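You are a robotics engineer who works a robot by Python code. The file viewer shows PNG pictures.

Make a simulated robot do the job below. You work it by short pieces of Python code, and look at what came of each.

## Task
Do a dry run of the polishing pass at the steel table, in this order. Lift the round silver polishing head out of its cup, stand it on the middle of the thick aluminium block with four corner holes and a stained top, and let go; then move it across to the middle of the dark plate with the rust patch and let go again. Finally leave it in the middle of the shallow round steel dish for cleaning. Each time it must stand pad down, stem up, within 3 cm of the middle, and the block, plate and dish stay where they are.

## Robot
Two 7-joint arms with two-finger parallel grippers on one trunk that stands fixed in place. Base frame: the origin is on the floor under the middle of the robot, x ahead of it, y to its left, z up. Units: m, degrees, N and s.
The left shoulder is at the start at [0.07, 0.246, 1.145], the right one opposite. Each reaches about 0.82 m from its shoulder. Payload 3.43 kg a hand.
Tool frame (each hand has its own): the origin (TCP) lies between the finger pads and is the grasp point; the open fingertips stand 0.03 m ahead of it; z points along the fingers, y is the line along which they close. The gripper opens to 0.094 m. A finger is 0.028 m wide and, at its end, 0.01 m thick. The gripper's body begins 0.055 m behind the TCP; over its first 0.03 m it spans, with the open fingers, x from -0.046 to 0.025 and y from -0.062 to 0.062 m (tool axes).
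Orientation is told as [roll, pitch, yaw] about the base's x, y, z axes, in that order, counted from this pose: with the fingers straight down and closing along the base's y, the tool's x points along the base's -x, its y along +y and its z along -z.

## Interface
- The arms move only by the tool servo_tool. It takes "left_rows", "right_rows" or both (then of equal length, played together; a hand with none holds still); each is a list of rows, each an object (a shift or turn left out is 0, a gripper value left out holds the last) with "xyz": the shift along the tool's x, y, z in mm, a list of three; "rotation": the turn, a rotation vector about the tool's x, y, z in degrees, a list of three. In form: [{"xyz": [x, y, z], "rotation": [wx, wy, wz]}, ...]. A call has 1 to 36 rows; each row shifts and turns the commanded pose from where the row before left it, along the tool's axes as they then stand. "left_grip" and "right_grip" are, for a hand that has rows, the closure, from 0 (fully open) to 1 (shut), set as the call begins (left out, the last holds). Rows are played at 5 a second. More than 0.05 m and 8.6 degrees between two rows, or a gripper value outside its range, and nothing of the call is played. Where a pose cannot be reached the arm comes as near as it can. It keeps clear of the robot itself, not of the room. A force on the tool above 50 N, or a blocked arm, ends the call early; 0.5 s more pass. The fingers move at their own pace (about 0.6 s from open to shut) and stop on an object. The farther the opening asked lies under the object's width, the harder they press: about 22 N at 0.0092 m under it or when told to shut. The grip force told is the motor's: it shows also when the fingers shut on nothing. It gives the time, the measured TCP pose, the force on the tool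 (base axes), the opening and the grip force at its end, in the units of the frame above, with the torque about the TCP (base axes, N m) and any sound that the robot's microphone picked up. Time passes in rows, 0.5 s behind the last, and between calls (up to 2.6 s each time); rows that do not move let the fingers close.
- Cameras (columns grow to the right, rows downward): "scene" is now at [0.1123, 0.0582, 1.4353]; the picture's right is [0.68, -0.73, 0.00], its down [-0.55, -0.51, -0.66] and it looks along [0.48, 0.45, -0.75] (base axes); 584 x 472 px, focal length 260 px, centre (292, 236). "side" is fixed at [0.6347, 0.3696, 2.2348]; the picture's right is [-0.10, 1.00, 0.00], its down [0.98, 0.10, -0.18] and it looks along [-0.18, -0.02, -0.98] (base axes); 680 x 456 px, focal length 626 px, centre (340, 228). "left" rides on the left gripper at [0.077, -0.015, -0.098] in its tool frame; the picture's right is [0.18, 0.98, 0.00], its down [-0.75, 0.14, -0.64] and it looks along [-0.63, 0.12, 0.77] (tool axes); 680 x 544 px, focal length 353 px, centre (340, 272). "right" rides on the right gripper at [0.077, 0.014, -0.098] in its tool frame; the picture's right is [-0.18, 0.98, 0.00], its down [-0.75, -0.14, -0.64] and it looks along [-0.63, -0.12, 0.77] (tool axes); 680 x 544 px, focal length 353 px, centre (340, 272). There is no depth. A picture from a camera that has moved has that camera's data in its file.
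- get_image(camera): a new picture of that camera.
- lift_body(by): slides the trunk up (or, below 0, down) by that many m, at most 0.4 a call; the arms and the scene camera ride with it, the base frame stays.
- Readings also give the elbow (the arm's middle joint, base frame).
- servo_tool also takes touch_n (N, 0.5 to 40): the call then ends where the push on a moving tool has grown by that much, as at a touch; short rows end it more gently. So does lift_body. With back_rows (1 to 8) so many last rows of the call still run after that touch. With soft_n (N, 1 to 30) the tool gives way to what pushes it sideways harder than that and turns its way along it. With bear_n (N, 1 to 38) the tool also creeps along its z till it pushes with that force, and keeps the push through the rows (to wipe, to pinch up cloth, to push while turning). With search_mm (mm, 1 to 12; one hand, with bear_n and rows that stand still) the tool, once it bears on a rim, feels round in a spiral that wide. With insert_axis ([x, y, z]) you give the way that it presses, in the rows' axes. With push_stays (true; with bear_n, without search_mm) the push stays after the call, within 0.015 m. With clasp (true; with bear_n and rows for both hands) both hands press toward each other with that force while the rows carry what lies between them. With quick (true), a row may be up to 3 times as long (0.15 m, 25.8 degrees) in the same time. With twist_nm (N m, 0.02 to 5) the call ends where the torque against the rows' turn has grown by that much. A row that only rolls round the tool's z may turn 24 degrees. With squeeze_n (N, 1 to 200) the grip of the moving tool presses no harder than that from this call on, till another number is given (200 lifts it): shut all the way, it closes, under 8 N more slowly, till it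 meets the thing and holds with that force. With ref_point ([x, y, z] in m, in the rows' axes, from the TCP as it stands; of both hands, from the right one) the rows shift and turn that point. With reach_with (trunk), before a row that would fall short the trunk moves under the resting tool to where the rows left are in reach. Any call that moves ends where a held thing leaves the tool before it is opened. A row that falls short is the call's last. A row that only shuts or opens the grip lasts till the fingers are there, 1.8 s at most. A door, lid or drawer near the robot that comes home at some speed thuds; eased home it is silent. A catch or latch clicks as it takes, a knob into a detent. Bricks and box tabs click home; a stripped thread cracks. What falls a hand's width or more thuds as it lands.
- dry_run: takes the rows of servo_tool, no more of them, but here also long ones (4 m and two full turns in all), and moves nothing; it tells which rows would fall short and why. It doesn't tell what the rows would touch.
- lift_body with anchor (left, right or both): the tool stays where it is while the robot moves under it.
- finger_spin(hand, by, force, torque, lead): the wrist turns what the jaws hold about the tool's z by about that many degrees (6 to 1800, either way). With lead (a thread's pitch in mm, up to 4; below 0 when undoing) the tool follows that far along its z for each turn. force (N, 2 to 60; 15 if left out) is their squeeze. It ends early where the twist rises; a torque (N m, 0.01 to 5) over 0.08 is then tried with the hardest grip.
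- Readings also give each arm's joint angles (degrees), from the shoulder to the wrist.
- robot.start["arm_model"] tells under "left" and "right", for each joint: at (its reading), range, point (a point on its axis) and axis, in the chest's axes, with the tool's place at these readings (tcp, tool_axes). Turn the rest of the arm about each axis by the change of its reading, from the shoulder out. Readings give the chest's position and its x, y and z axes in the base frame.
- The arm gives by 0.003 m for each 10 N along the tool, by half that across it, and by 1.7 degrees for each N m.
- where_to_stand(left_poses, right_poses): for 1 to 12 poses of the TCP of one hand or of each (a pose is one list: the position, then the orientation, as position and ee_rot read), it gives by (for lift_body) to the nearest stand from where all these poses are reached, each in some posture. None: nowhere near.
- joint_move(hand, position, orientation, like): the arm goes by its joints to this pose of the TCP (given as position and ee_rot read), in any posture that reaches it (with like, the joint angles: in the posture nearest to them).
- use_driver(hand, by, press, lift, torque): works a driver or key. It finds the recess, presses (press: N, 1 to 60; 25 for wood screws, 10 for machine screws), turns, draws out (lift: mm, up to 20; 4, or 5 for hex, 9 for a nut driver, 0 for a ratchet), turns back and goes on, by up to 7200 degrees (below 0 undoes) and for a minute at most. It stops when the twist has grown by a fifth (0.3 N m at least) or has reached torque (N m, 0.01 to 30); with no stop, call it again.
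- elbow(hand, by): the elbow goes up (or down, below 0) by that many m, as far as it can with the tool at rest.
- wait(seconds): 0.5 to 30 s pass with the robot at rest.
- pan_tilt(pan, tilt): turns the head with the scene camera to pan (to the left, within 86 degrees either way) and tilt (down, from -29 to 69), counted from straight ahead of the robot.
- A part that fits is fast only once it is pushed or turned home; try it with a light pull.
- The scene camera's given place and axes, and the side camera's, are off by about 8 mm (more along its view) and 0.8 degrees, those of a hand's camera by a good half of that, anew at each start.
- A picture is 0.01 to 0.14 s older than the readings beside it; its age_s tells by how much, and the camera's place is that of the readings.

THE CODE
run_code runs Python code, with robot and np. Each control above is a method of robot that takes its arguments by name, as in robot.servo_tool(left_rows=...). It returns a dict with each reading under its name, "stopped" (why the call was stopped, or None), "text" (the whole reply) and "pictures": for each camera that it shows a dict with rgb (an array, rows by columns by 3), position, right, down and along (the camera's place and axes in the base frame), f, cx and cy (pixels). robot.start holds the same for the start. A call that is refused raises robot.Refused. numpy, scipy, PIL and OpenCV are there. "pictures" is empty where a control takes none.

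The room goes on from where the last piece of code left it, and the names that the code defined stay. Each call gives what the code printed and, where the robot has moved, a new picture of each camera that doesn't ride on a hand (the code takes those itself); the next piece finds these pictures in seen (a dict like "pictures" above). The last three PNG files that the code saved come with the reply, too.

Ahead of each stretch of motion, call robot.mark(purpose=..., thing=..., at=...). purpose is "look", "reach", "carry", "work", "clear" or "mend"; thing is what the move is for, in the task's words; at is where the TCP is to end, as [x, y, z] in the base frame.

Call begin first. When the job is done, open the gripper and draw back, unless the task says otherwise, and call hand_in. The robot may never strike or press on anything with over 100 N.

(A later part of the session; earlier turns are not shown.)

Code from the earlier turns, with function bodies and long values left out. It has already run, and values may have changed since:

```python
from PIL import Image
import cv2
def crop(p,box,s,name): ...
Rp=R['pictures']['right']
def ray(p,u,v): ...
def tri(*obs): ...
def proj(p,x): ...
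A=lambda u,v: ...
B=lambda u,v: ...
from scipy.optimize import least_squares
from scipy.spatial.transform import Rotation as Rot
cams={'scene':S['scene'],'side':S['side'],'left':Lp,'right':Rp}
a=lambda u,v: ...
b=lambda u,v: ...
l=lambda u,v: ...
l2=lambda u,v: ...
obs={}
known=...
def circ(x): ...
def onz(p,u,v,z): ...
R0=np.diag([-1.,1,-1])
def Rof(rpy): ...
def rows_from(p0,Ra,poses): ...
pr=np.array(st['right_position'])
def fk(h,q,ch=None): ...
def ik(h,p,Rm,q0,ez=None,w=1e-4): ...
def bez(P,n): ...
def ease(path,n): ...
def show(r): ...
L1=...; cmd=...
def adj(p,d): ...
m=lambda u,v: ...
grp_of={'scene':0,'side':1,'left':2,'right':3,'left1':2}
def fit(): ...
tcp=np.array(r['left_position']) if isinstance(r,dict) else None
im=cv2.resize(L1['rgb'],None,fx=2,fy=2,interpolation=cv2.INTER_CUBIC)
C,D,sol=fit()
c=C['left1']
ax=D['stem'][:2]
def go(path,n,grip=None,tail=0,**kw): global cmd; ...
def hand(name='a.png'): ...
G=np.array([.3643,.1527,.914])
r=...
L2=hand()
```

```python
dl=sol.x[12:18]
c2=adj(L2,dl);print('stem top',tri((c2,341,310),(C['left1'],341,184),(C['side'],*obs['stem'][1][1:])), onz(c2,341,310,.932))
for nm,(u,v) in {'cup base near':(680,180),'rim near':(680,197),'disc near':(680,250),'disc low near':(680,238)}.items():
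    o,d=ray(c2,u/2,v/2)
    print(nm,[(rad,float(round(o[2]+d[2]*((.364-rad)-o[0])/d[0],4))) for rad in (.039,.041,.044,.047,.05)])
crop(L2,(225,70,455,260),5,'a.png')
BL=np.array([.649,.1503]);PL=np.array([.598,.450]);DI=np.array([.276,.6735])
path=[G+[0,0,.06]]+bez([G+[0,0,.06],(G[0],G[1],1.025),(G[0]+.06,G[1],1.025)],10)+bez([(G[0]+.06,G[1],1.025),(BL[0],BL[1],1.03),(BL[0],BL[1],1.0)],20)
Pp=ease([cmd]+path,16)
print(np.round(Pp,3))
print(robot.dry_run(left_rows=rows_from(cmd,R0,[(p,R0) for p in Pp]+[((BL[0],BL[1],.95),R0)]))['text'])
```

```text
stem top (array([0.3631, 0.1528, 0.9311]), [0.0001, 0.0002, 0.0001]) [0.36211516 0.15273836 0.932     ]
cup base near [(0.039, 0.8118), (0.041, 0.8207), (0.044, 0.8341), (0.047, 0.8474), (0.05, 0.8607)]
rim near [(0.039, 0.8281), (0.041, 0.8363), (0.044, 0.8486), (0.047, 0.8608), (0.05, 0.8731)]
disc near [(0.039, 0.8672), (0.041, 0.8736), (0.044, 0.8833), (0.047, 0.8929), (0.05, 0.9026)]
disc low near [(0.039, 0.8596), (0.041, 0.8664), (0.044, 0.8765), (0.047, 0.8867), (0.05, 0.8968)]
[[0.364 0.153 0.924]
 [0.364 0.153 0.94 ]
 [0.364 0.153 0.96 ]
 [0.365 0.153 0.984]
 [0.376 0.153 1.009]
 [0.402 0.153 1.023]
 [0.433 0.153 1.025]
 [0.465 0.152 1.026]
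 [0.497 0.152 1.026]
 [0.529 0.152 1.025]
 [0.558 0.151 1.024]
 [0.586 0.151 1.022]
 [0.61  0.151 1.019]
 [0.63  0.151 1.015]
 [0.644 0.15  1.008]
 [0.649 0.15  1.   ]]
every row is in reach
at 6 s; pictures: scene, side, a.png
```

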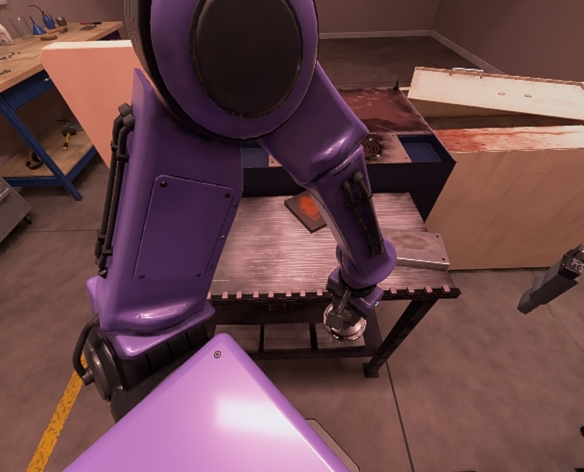

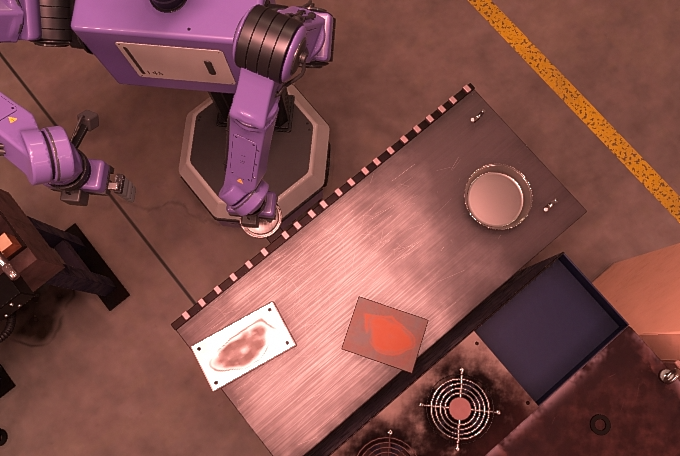

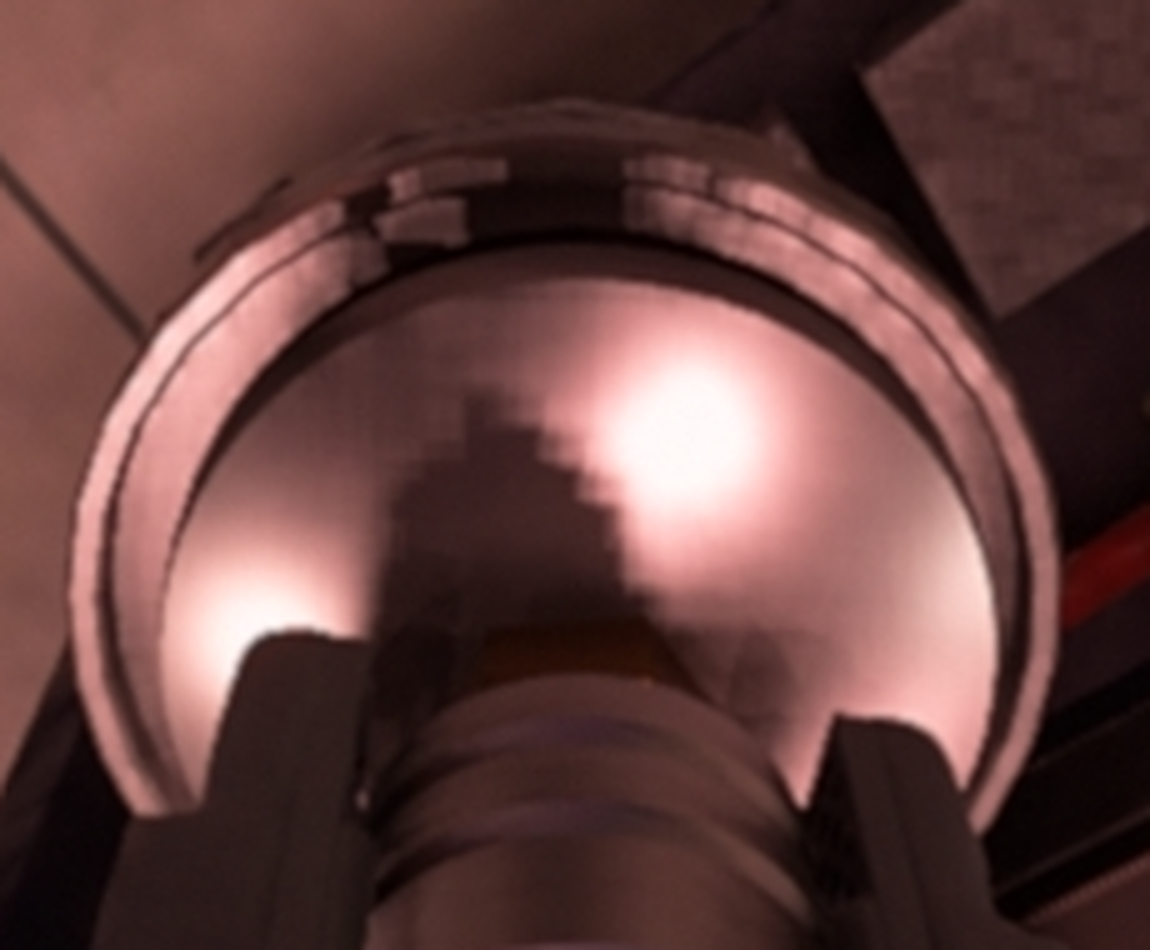

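```python
robot.mark(purpose='carry',thing='polishing head to the aluminium block',at=[BL[0],BL[1],.948])
path=[G+[0,0,.045]]+bez([G+[0,0,.045],(G[0],G[1],1.005),(G[0]+.06,G[1],1.005)],10)+bez([(G[0]+.06,G[1],1.005),(BL[0],BL[1],1.01),(BL[0],BL[1],.975)],20)
r=go(path,16)
L3=hand()
sc=robot.get_image(camera='scene')['pictures']['scene'];crop(sc,(340,170,480,290),8,'b.png')
```

```text
{'t': 10.1, 'stopped': None, 'left_position': [0.6501, 0.1511, 0.9746], 'left_ee_rot': [-0.1, -0.1, 0.1], 'left_force': [0.1, 0.0, -3.5], 'left_torque': [0.01, -0.02, 0.03], 'left_finger_gap': 0.0373, 'left_grip_force': 21.8, 'left_joint angles': [119.3, -3.0, 14.2, 52.1, 11.1, -80.5, 37.1], 'left_elbow': [0.335, 0.2219, 1.2622], 'chest position': [0.001, 0.0006, 1.1449]}
at 10 s; pictures: scene, side, a.png, b.png
```

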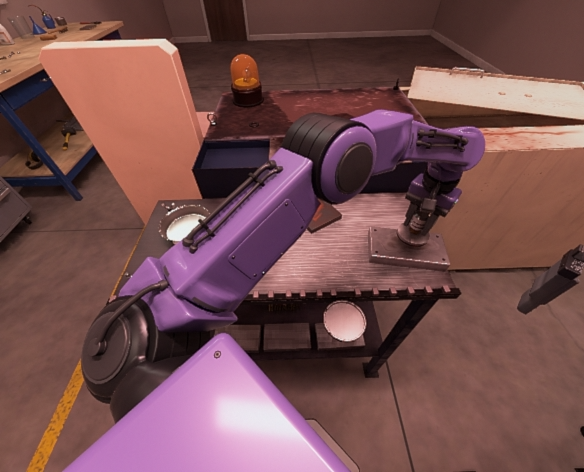

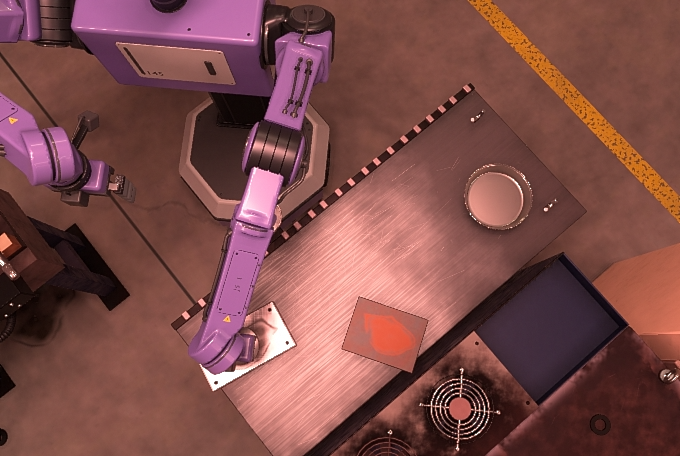

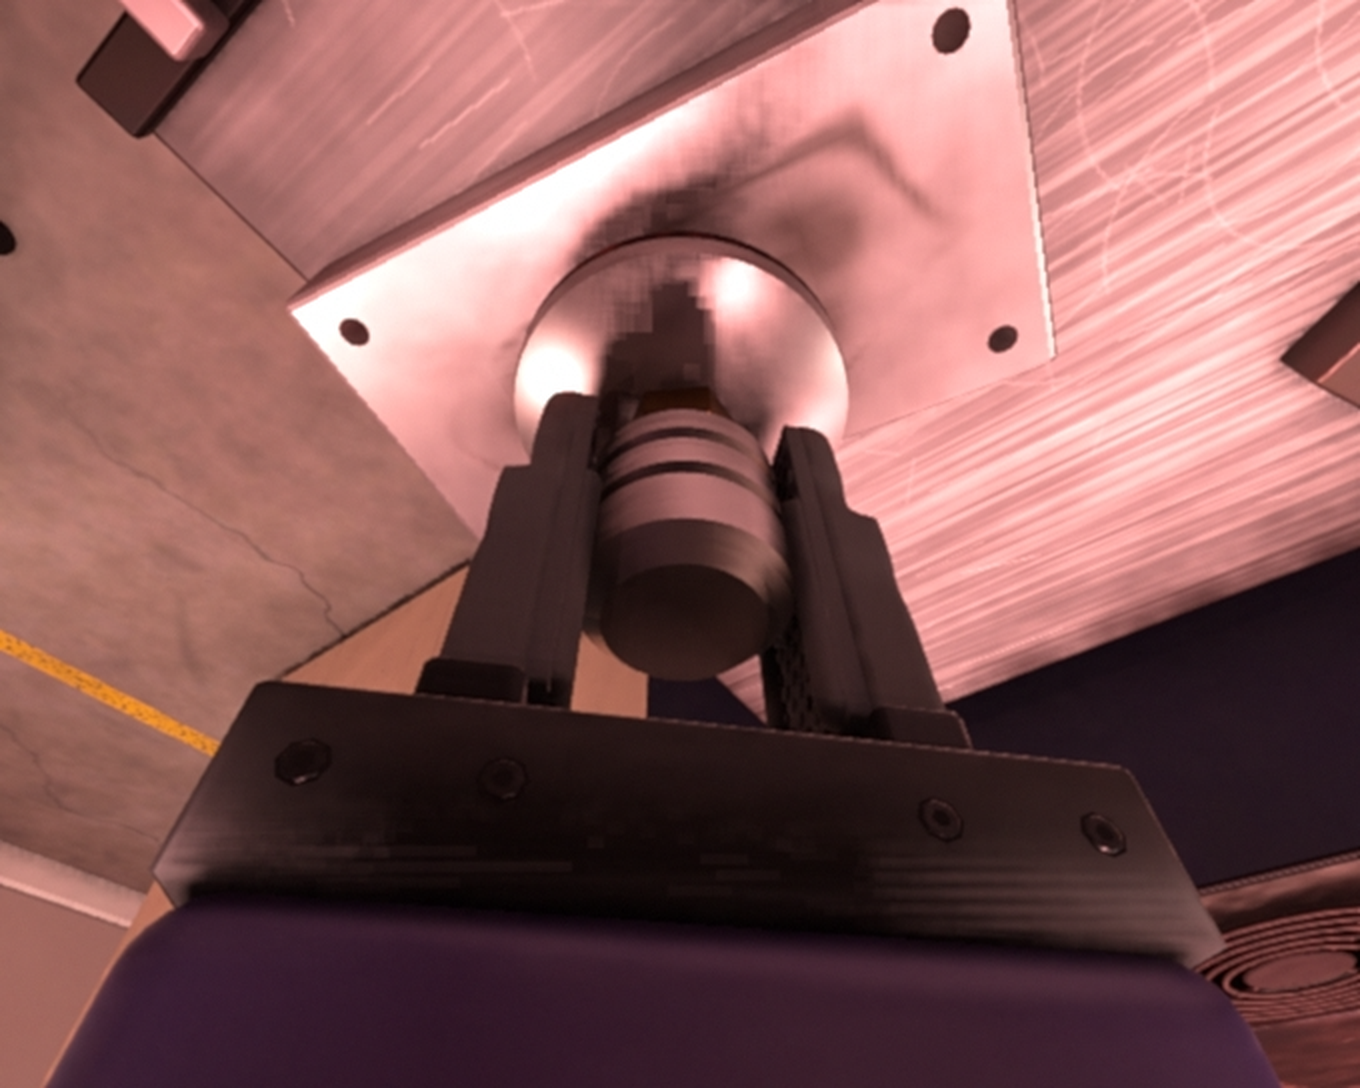

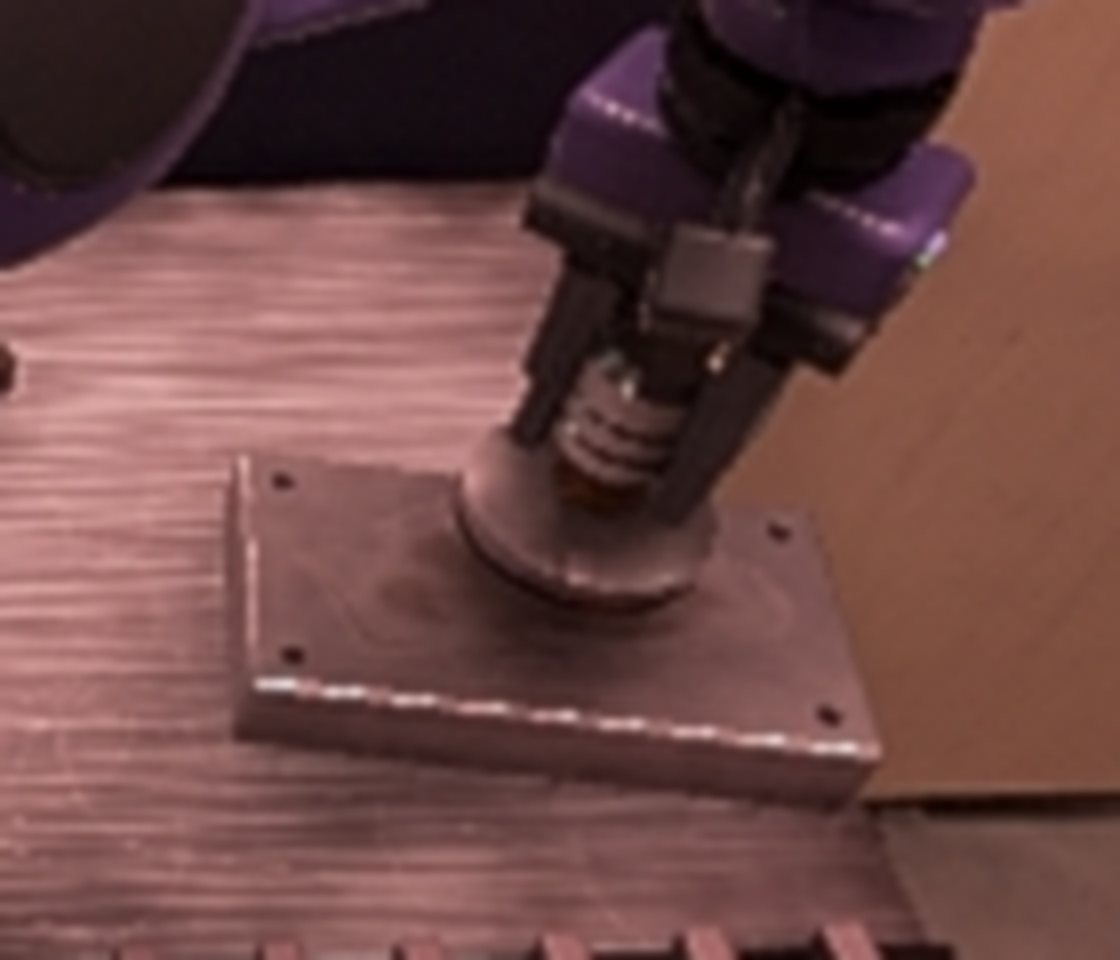

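```python
c3=adj(L3,dl)
h1=onz(c3,354/2,332/2,.878);h2=onz(c3,1003/2,339/2,.878);mid=(h1+h2)/2
print('block middle by hand camera',mid,'diag',np.linalg.norm(h1-h2),np.linalg.norm(D['hNR']-D['hFL']))
off=np.array([.3631-.3652,.1528-.1536])  # head axis relative to the TCP
print('head axis',np.array(r['left_position'][:2])+off)
if np.linalg.norm(np.array(r['left_position'][:2])+off-mid[:2])<.008:
    r=robot.servo_tool(left_rows=[{'xyz':[0,0,5]}]*4+[{'xyz':[0,0,3]}]*7,touch_n=3);show(r);print(r['text'][:300])
    cmd=np.array(r['left_position'])
```

```text
block middle by hand camera [0.64957139 0.1505721  0.878     ] diag 0.18673748971940618 0.1874248397960768
head axis [0.648  0.1503]
{'t': 13.0, 'stopped': "stopped in row 11 (left hand): the force on the tool changed by as much as was asked; the commanded pose now lies on the row's line, as far along as the tool got", 'left_position': [0.6493, 0.1509, 0.9391], 'left_ee_rot': [0.0, 0.0, 0.1], 'left_force': [-0.5, -0.7, -3.9], 'left_torque': [-0.01, -0.01, -0.01], 'left_finger_gap': 0.0373, 'left_grip_force': 21.4, 'left_joint angles': [116.0, -3.5, 13.3, 52.3, 9.7, -76.1, 35.5], 'left_elbow': [0.3409, 0.2206, 1.2464], 'chest position': [0.0011, 0.0006, 1.1448]}
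t: 13.0
left_position: [0.6493, 0.1509, 0.9391]
left_ee_rot: [0.0, 0.0, 0.1]
left_force: [-0.5, -0.7, -3.9]
left_torque: [-0.01, -0.01, -0.01]
left_finger_gap: 0.0373
left_grip_force: 21.4
left_joint angles: [116.0, -3.5, 13.3, 52.3, 9.7, -76.1, 35.5]
left_elbow: [0.3409, 0.2206, 1.2464]
right_posit
at 13 s; pictures: scene, side
```

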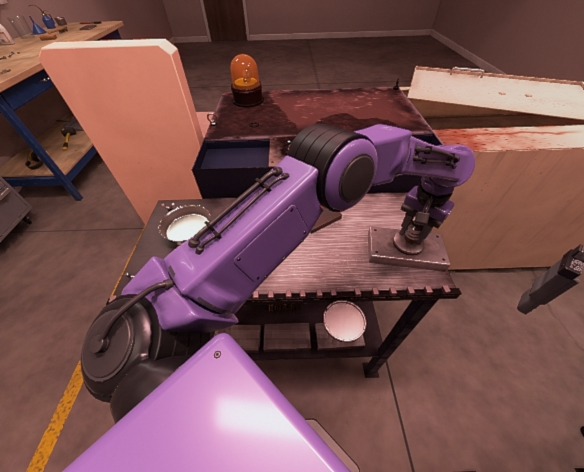

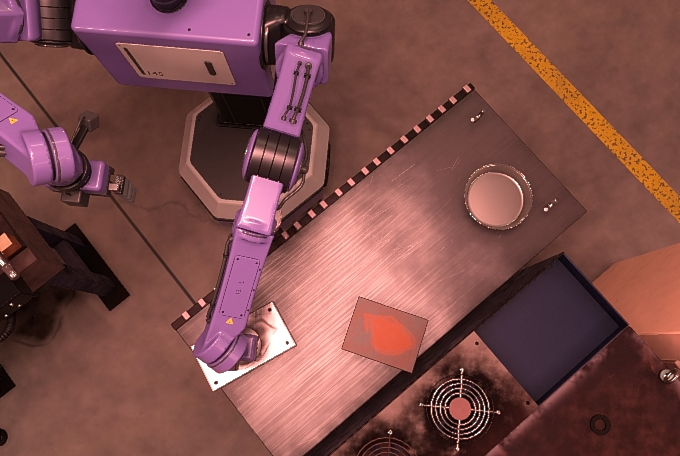

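```python
L4=hand()
sc=robot.get_image(camera='scene')['pictures']['scene'];crop(sc,(360,195,460,280),11,'b.png')
c4=adj(L4,dl)
print([np.round(np.array(proj(c4,D[k]))*2) for k in ('hNR','hFL')])
```

```text
[array([299., 383.]), array([1054.,  391.])]
at 13 s; pictures: a.png, b.png
```

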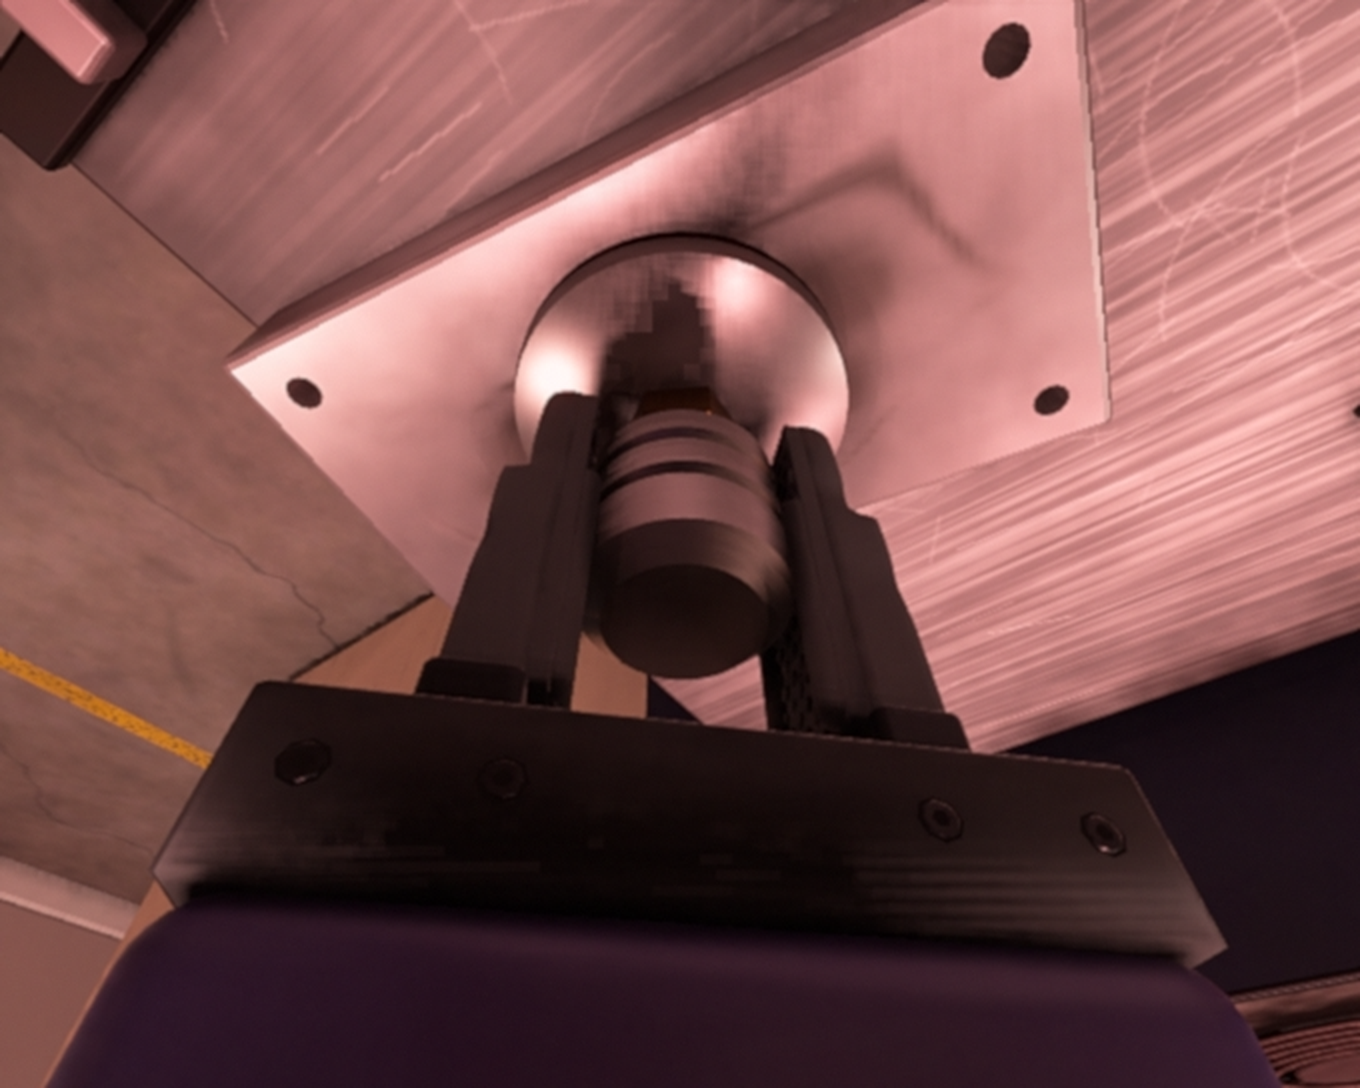

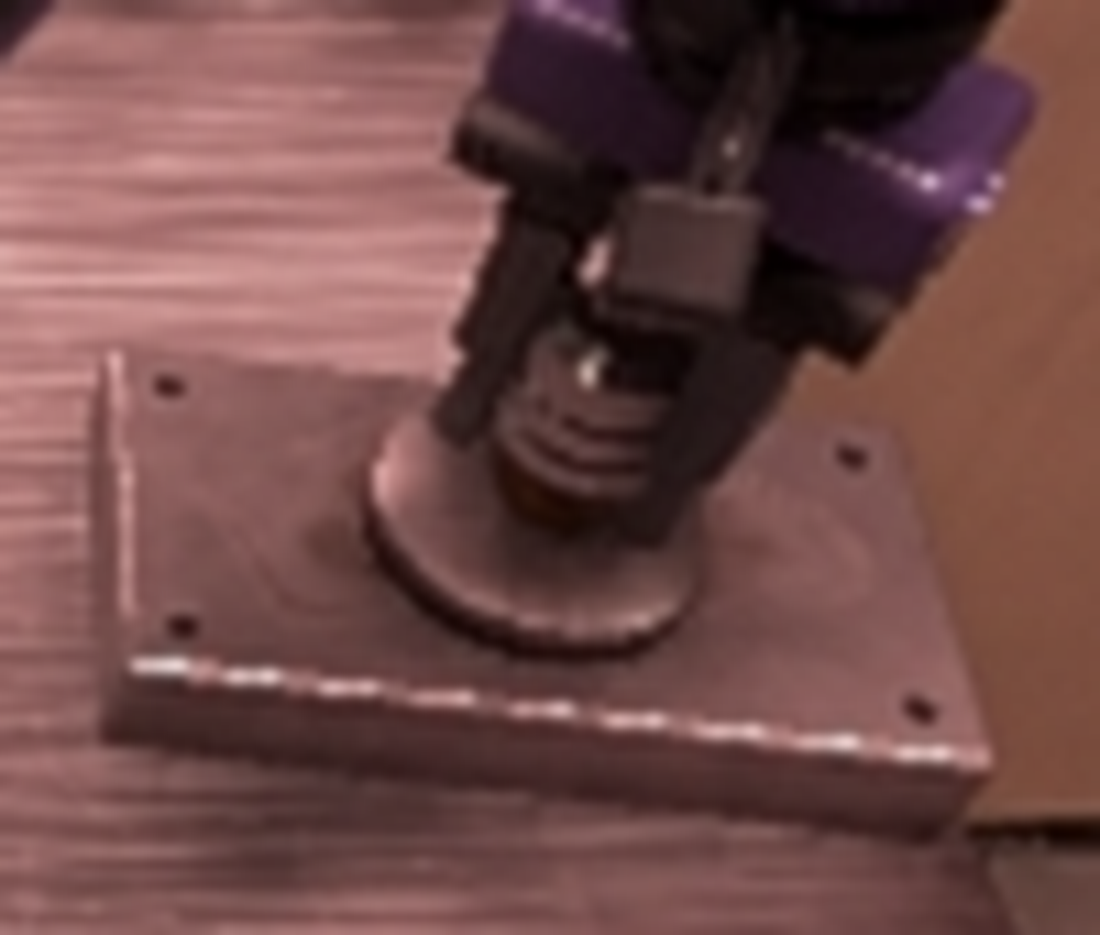

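```python
robot.mark(purpose='clear',thing='polishing head on the aluminium block',at=[float(x) for x in cmd])
r=robot.servo_tool(left_rows=[{'xyz':[0,0,1]}]+[{}]*7,left_grip=0);show(r)
L5=hand()
sc=robot.get_image(camera='scene')['pictures']['scene'];crop(sc,(360,195,460,280),11,'b.png')
```

```text
{'t': 14.7, 'stopped': None, 'left_position': [0.6487, 0.1514, 0.937], 'left_ee_rot': [-0.1, -0.1, 0.1], 'left_force': [-0.2, 0.4, -0.2], 'left_torque': [0.01, -0.02, -0.03], 'left_finger_gap': 0.0939, 'left_grip_force': 0.1, 'left_joint angles': [115.9, -3.5, 13.3, 52.3, 9.7, -75.9, 35.4], 'left_elbow': [0.3409, 0.2206, 1.2464], 'chest position': [0.0011, -0.0002, 1.1456]}
at 15 s; pictures: scene, side, a.png, b.png
```

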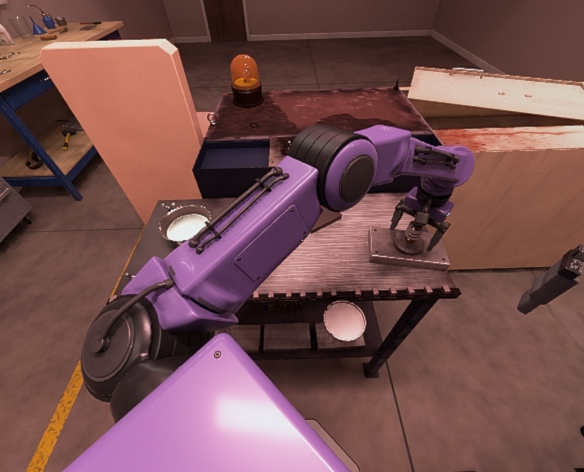

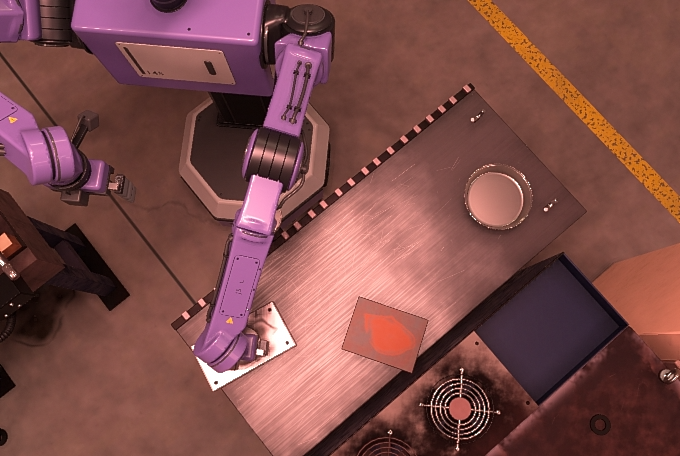

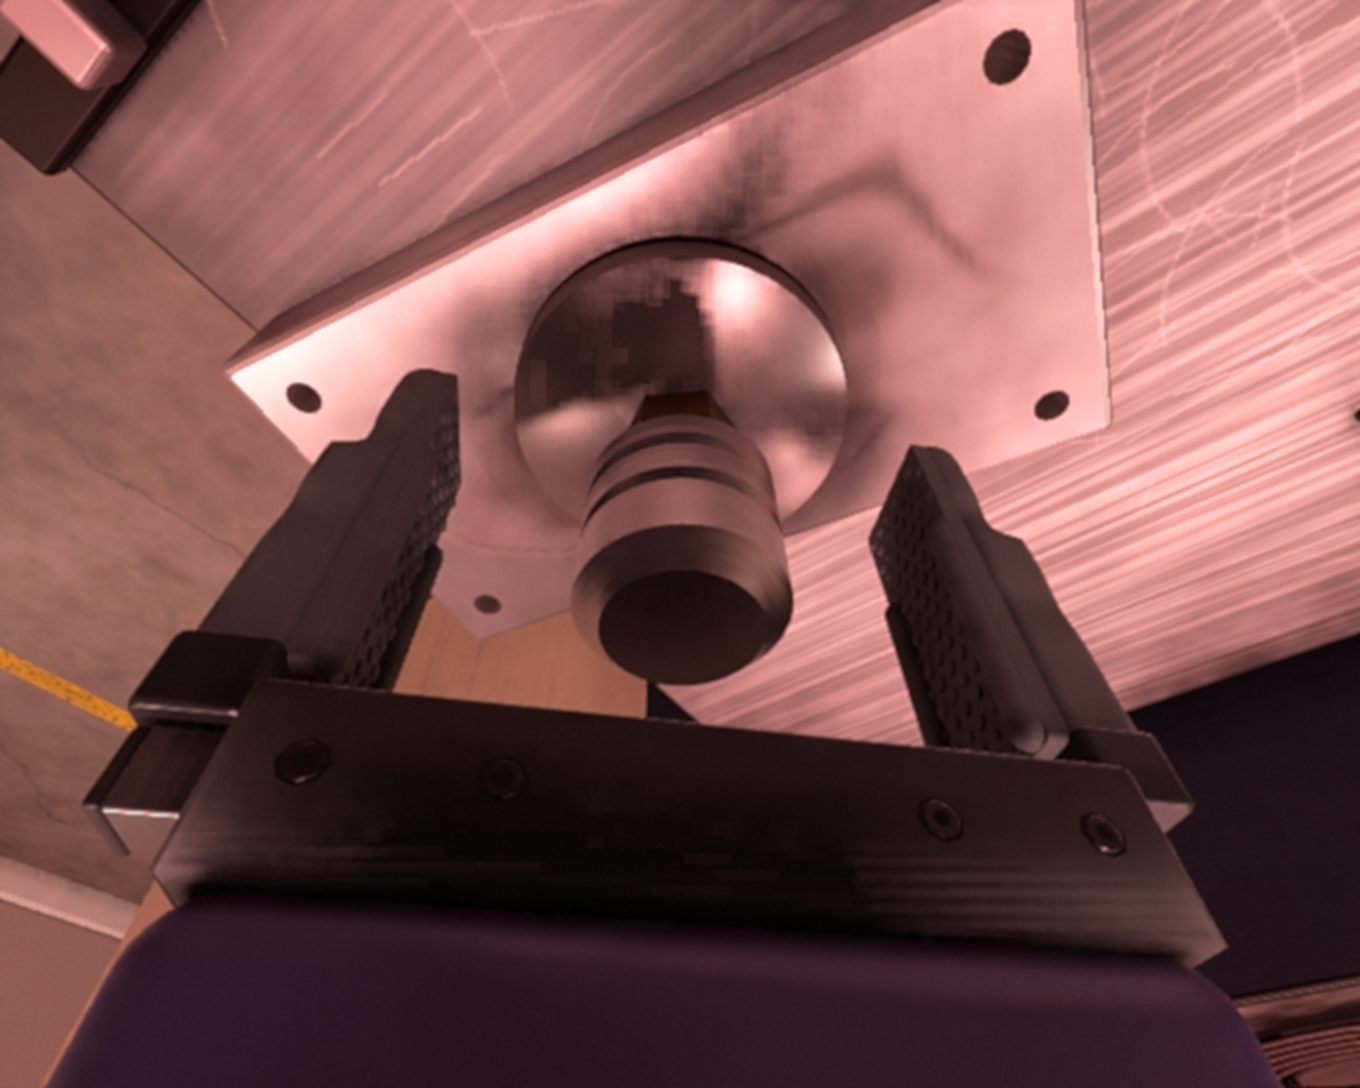

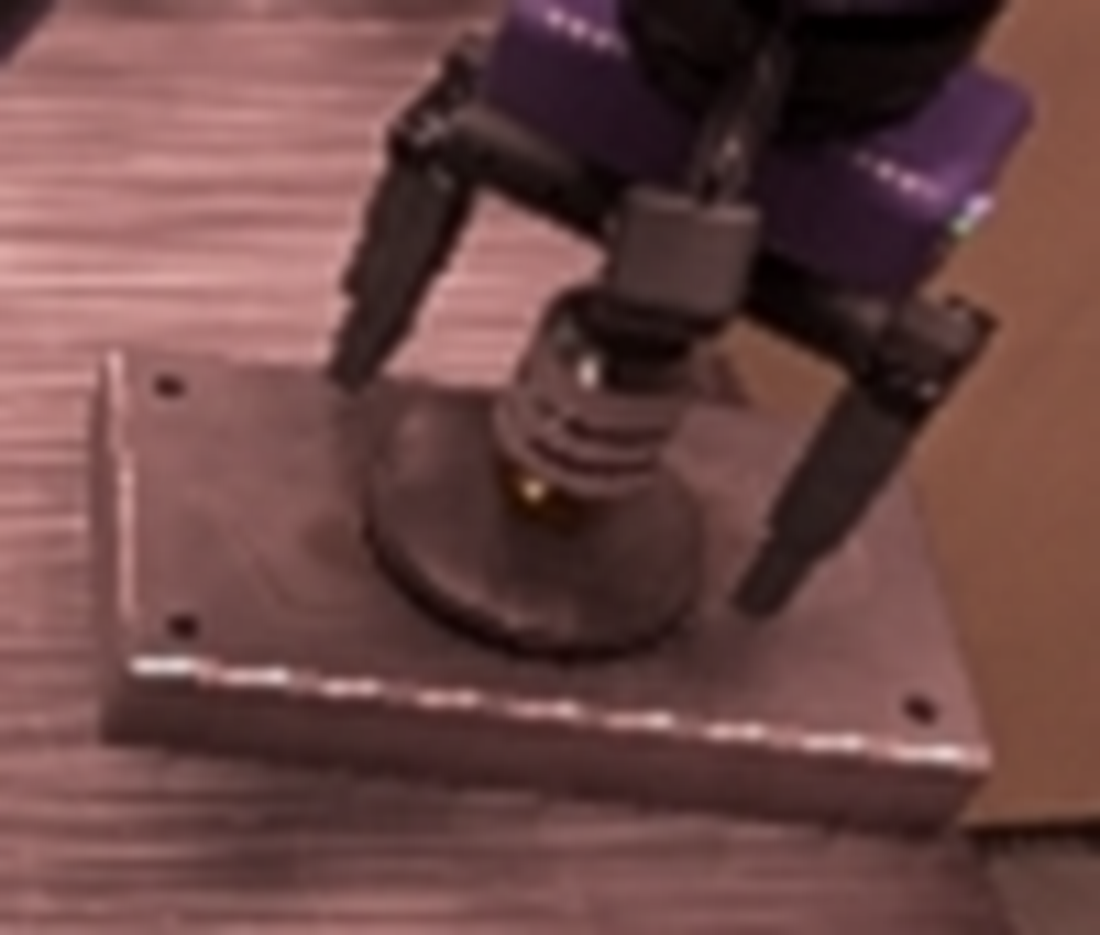

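```python
cmd=np.array(r['left_position'])
T=np.array([PL[0]+.0005,PL[1],.938])
path=[cmd+[0,0,.012]]+bez([cmd+[0,0,.012],(cmd[0],cmd[1],.985),((cmd[0]+T[0])/2,(cmd[1]+T[1])/2,.98)],15)+bez([((cmd[0]+T[0])/2,(cmd[1]+T[1])/2,.98),(T[0],T[1],.975),T],15)
d=robot.dry_run(left_rows=rows_from(cmd,R0,[(p,R0) for p in ease([cmd]+path,14)]));print(d['text'])
robot.mark(purpose='reach',thing='polishing head on the aluminium block',at=[float(x) for x in cmd])
r=robot.servo_tool(left_rows=[{}],left_grip=1);show(r)
if 0.034<r['left_finger_gap']<0.04 and d['text'].startswith('every'):
    robot.mark(purpose='carry',thing='polishing head to the dark plate with the rust patch',at=[T[0],T[1],.921])
    r=go(path,14)
L6=hand()
```

```text
every row is in reach
{'t': 16.3, 'stopped': None, 'left_position': [0.6489, 0.1513, 0.9369], 'left_ee_rot': [-0.1, -0.1, 0.1], 'left_force': [-0.4, 0.2, 0.3], 'left_torque': [0.0, -0.01, 0.01], 'left_finger_gap': 0.0371, 'left_grip_force': 21.8, 'left_joint angles': [115.7, -3.5, 13.3, 52.2, 9.7, -76.0, 35.4], 'left_elbow': [0.3437, 0.2213, 1.2455], 'chest position': [0.001, -0.0003, 1.1456]}
{'t': 20.3, 'stopped': None, 'left_position': [0.5993, 0.4494, 0.9399], 'left_ee_rot': [-0.1, 0.0, 0.1], 'left_force': [0.2, 0.5, -4.8], 'left_torque': [-0.01, 0.03, -0.01], 'left_finger_gap': 0.0371, 'left_grip_force': 22.3, 'left_joint angles': [124.2, 26.4, 1.6, 61.7, 1.7, -71.8, 7.5], 'left_elbow': [0.3006, 0.3732, 1.2674], 'chest position': [0.0015, 0.0003, 1.1456]}
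at 20 s; pictures: scene, side, a.png
```

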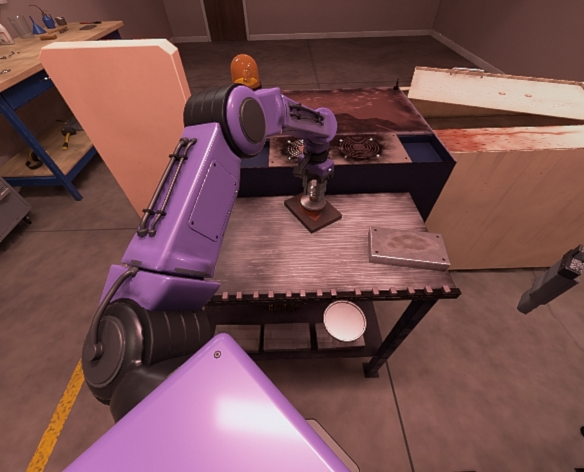

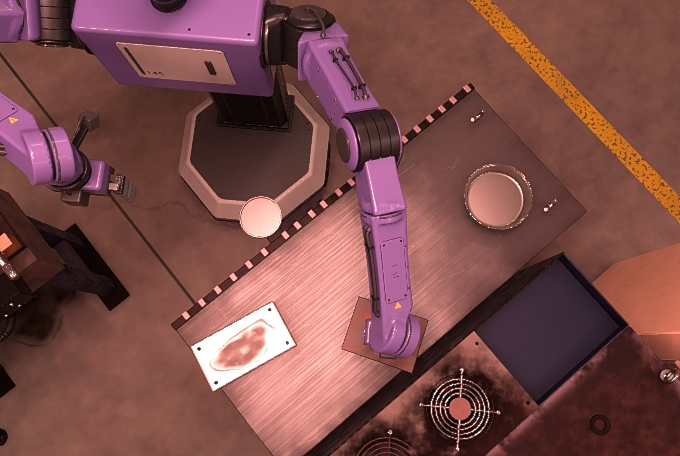

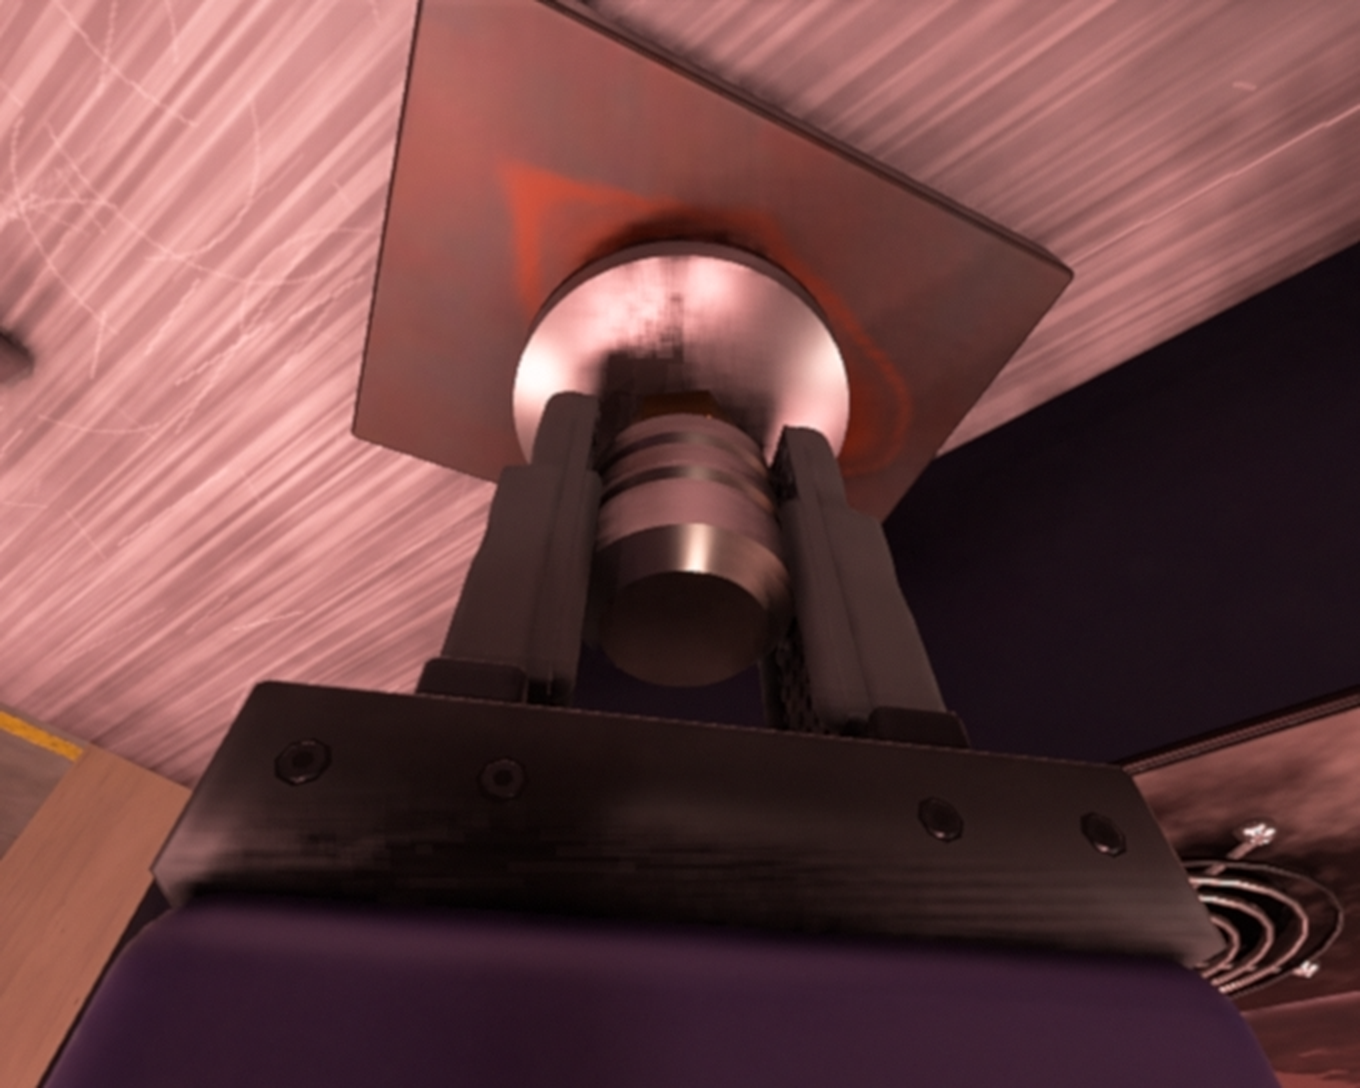

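```python
c6=adj(L6,dl)
h1=onz(c6,355/2,434/2,.861);h2=onz(c6,1073/2,275/2,.861);mid=(h1+h2)/2
axis=np.array(r['left_position'][:2])+[-.0015,-.0008]
print('plate middle',mid,'diag',np.linalg.norm(h1-h2),'axis',axis)
if np.linalg.norm(axis-mid[:2])<.008:
    r=robot.servo_tool(left_rows=[{'xyz':[0,0,5]}]*2+[{'xyz':[0,0,3]}]*6,touch_n=3.5);show(r)
    if r['stopped'] and 0.914<r['left_position'][2]<0.926:
        robot.mark(purpose='clear',thing='polishing head on the dark plate',at=r['left_position'])
        r=robot.servo_tool(left_rows=[{'xyz':[0,0,.7]}]+[{}]*7,left_grip=0);show(r)
    cmd=np.array(r['left_position'])
L7=hand()
sc=robot.get_image(camera='scene')['pictures']['scene'];crop(sc,(265,160,365,245),11,'b.png')
```

```text
plate middle [0.59961268 0.44970275 0.861     ] diag 0.1980408605963001 axis [0.5978 0.4486]
{'t': 22.1, 'stopped': "stopped in row 7 (left hand): the force on the tool changed by as much as was asked; the commanded pose now lies on the row's line, as far along as the tool got", 'left_position': [0.599, 0.4502, 0.9226], 'left_ee_rot': [-0.1, 0.0, 0.1], 'left_force': [0.1, 0.3, -3.8], 'left_torque': [-0.02, 0.0, 0.02], 'left_finger_gap': 0.0371, 'left_grip_force': 22.1, 'left_joint angles': [122.4, 26.5, 1.7, 61.7, 1.3, -69.7, 6.6], 'left_elbow': [0.3062, 0.375, 1.2599], 'chest position': [0.0009, 0.0007, 1.1451]}
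{'t': 25.1, 'stopped': None, 'left_position': [0.5994, 0.4485, 0.9225], 'left_ee_rot': [-0.1, 0.0, 0.1], 'left_force': [-0.2, 0.4, -0.4], 'left_torque': [0.01, -0.01, 0.01], 'left_finger_gap': 0.0938, 'left_grip_force': 0.1, 'left_joint angles': [122.0, 26.5, 1.9, 61.2, 1.5, -69.9, 6.6], 'left_elbow': [0.3071, 0.3724, 1.2575], 'chest position': [0.0004, 0.0003, 1.1452]}
at 25 s; pictures: scene, side, a.png, b.png
```

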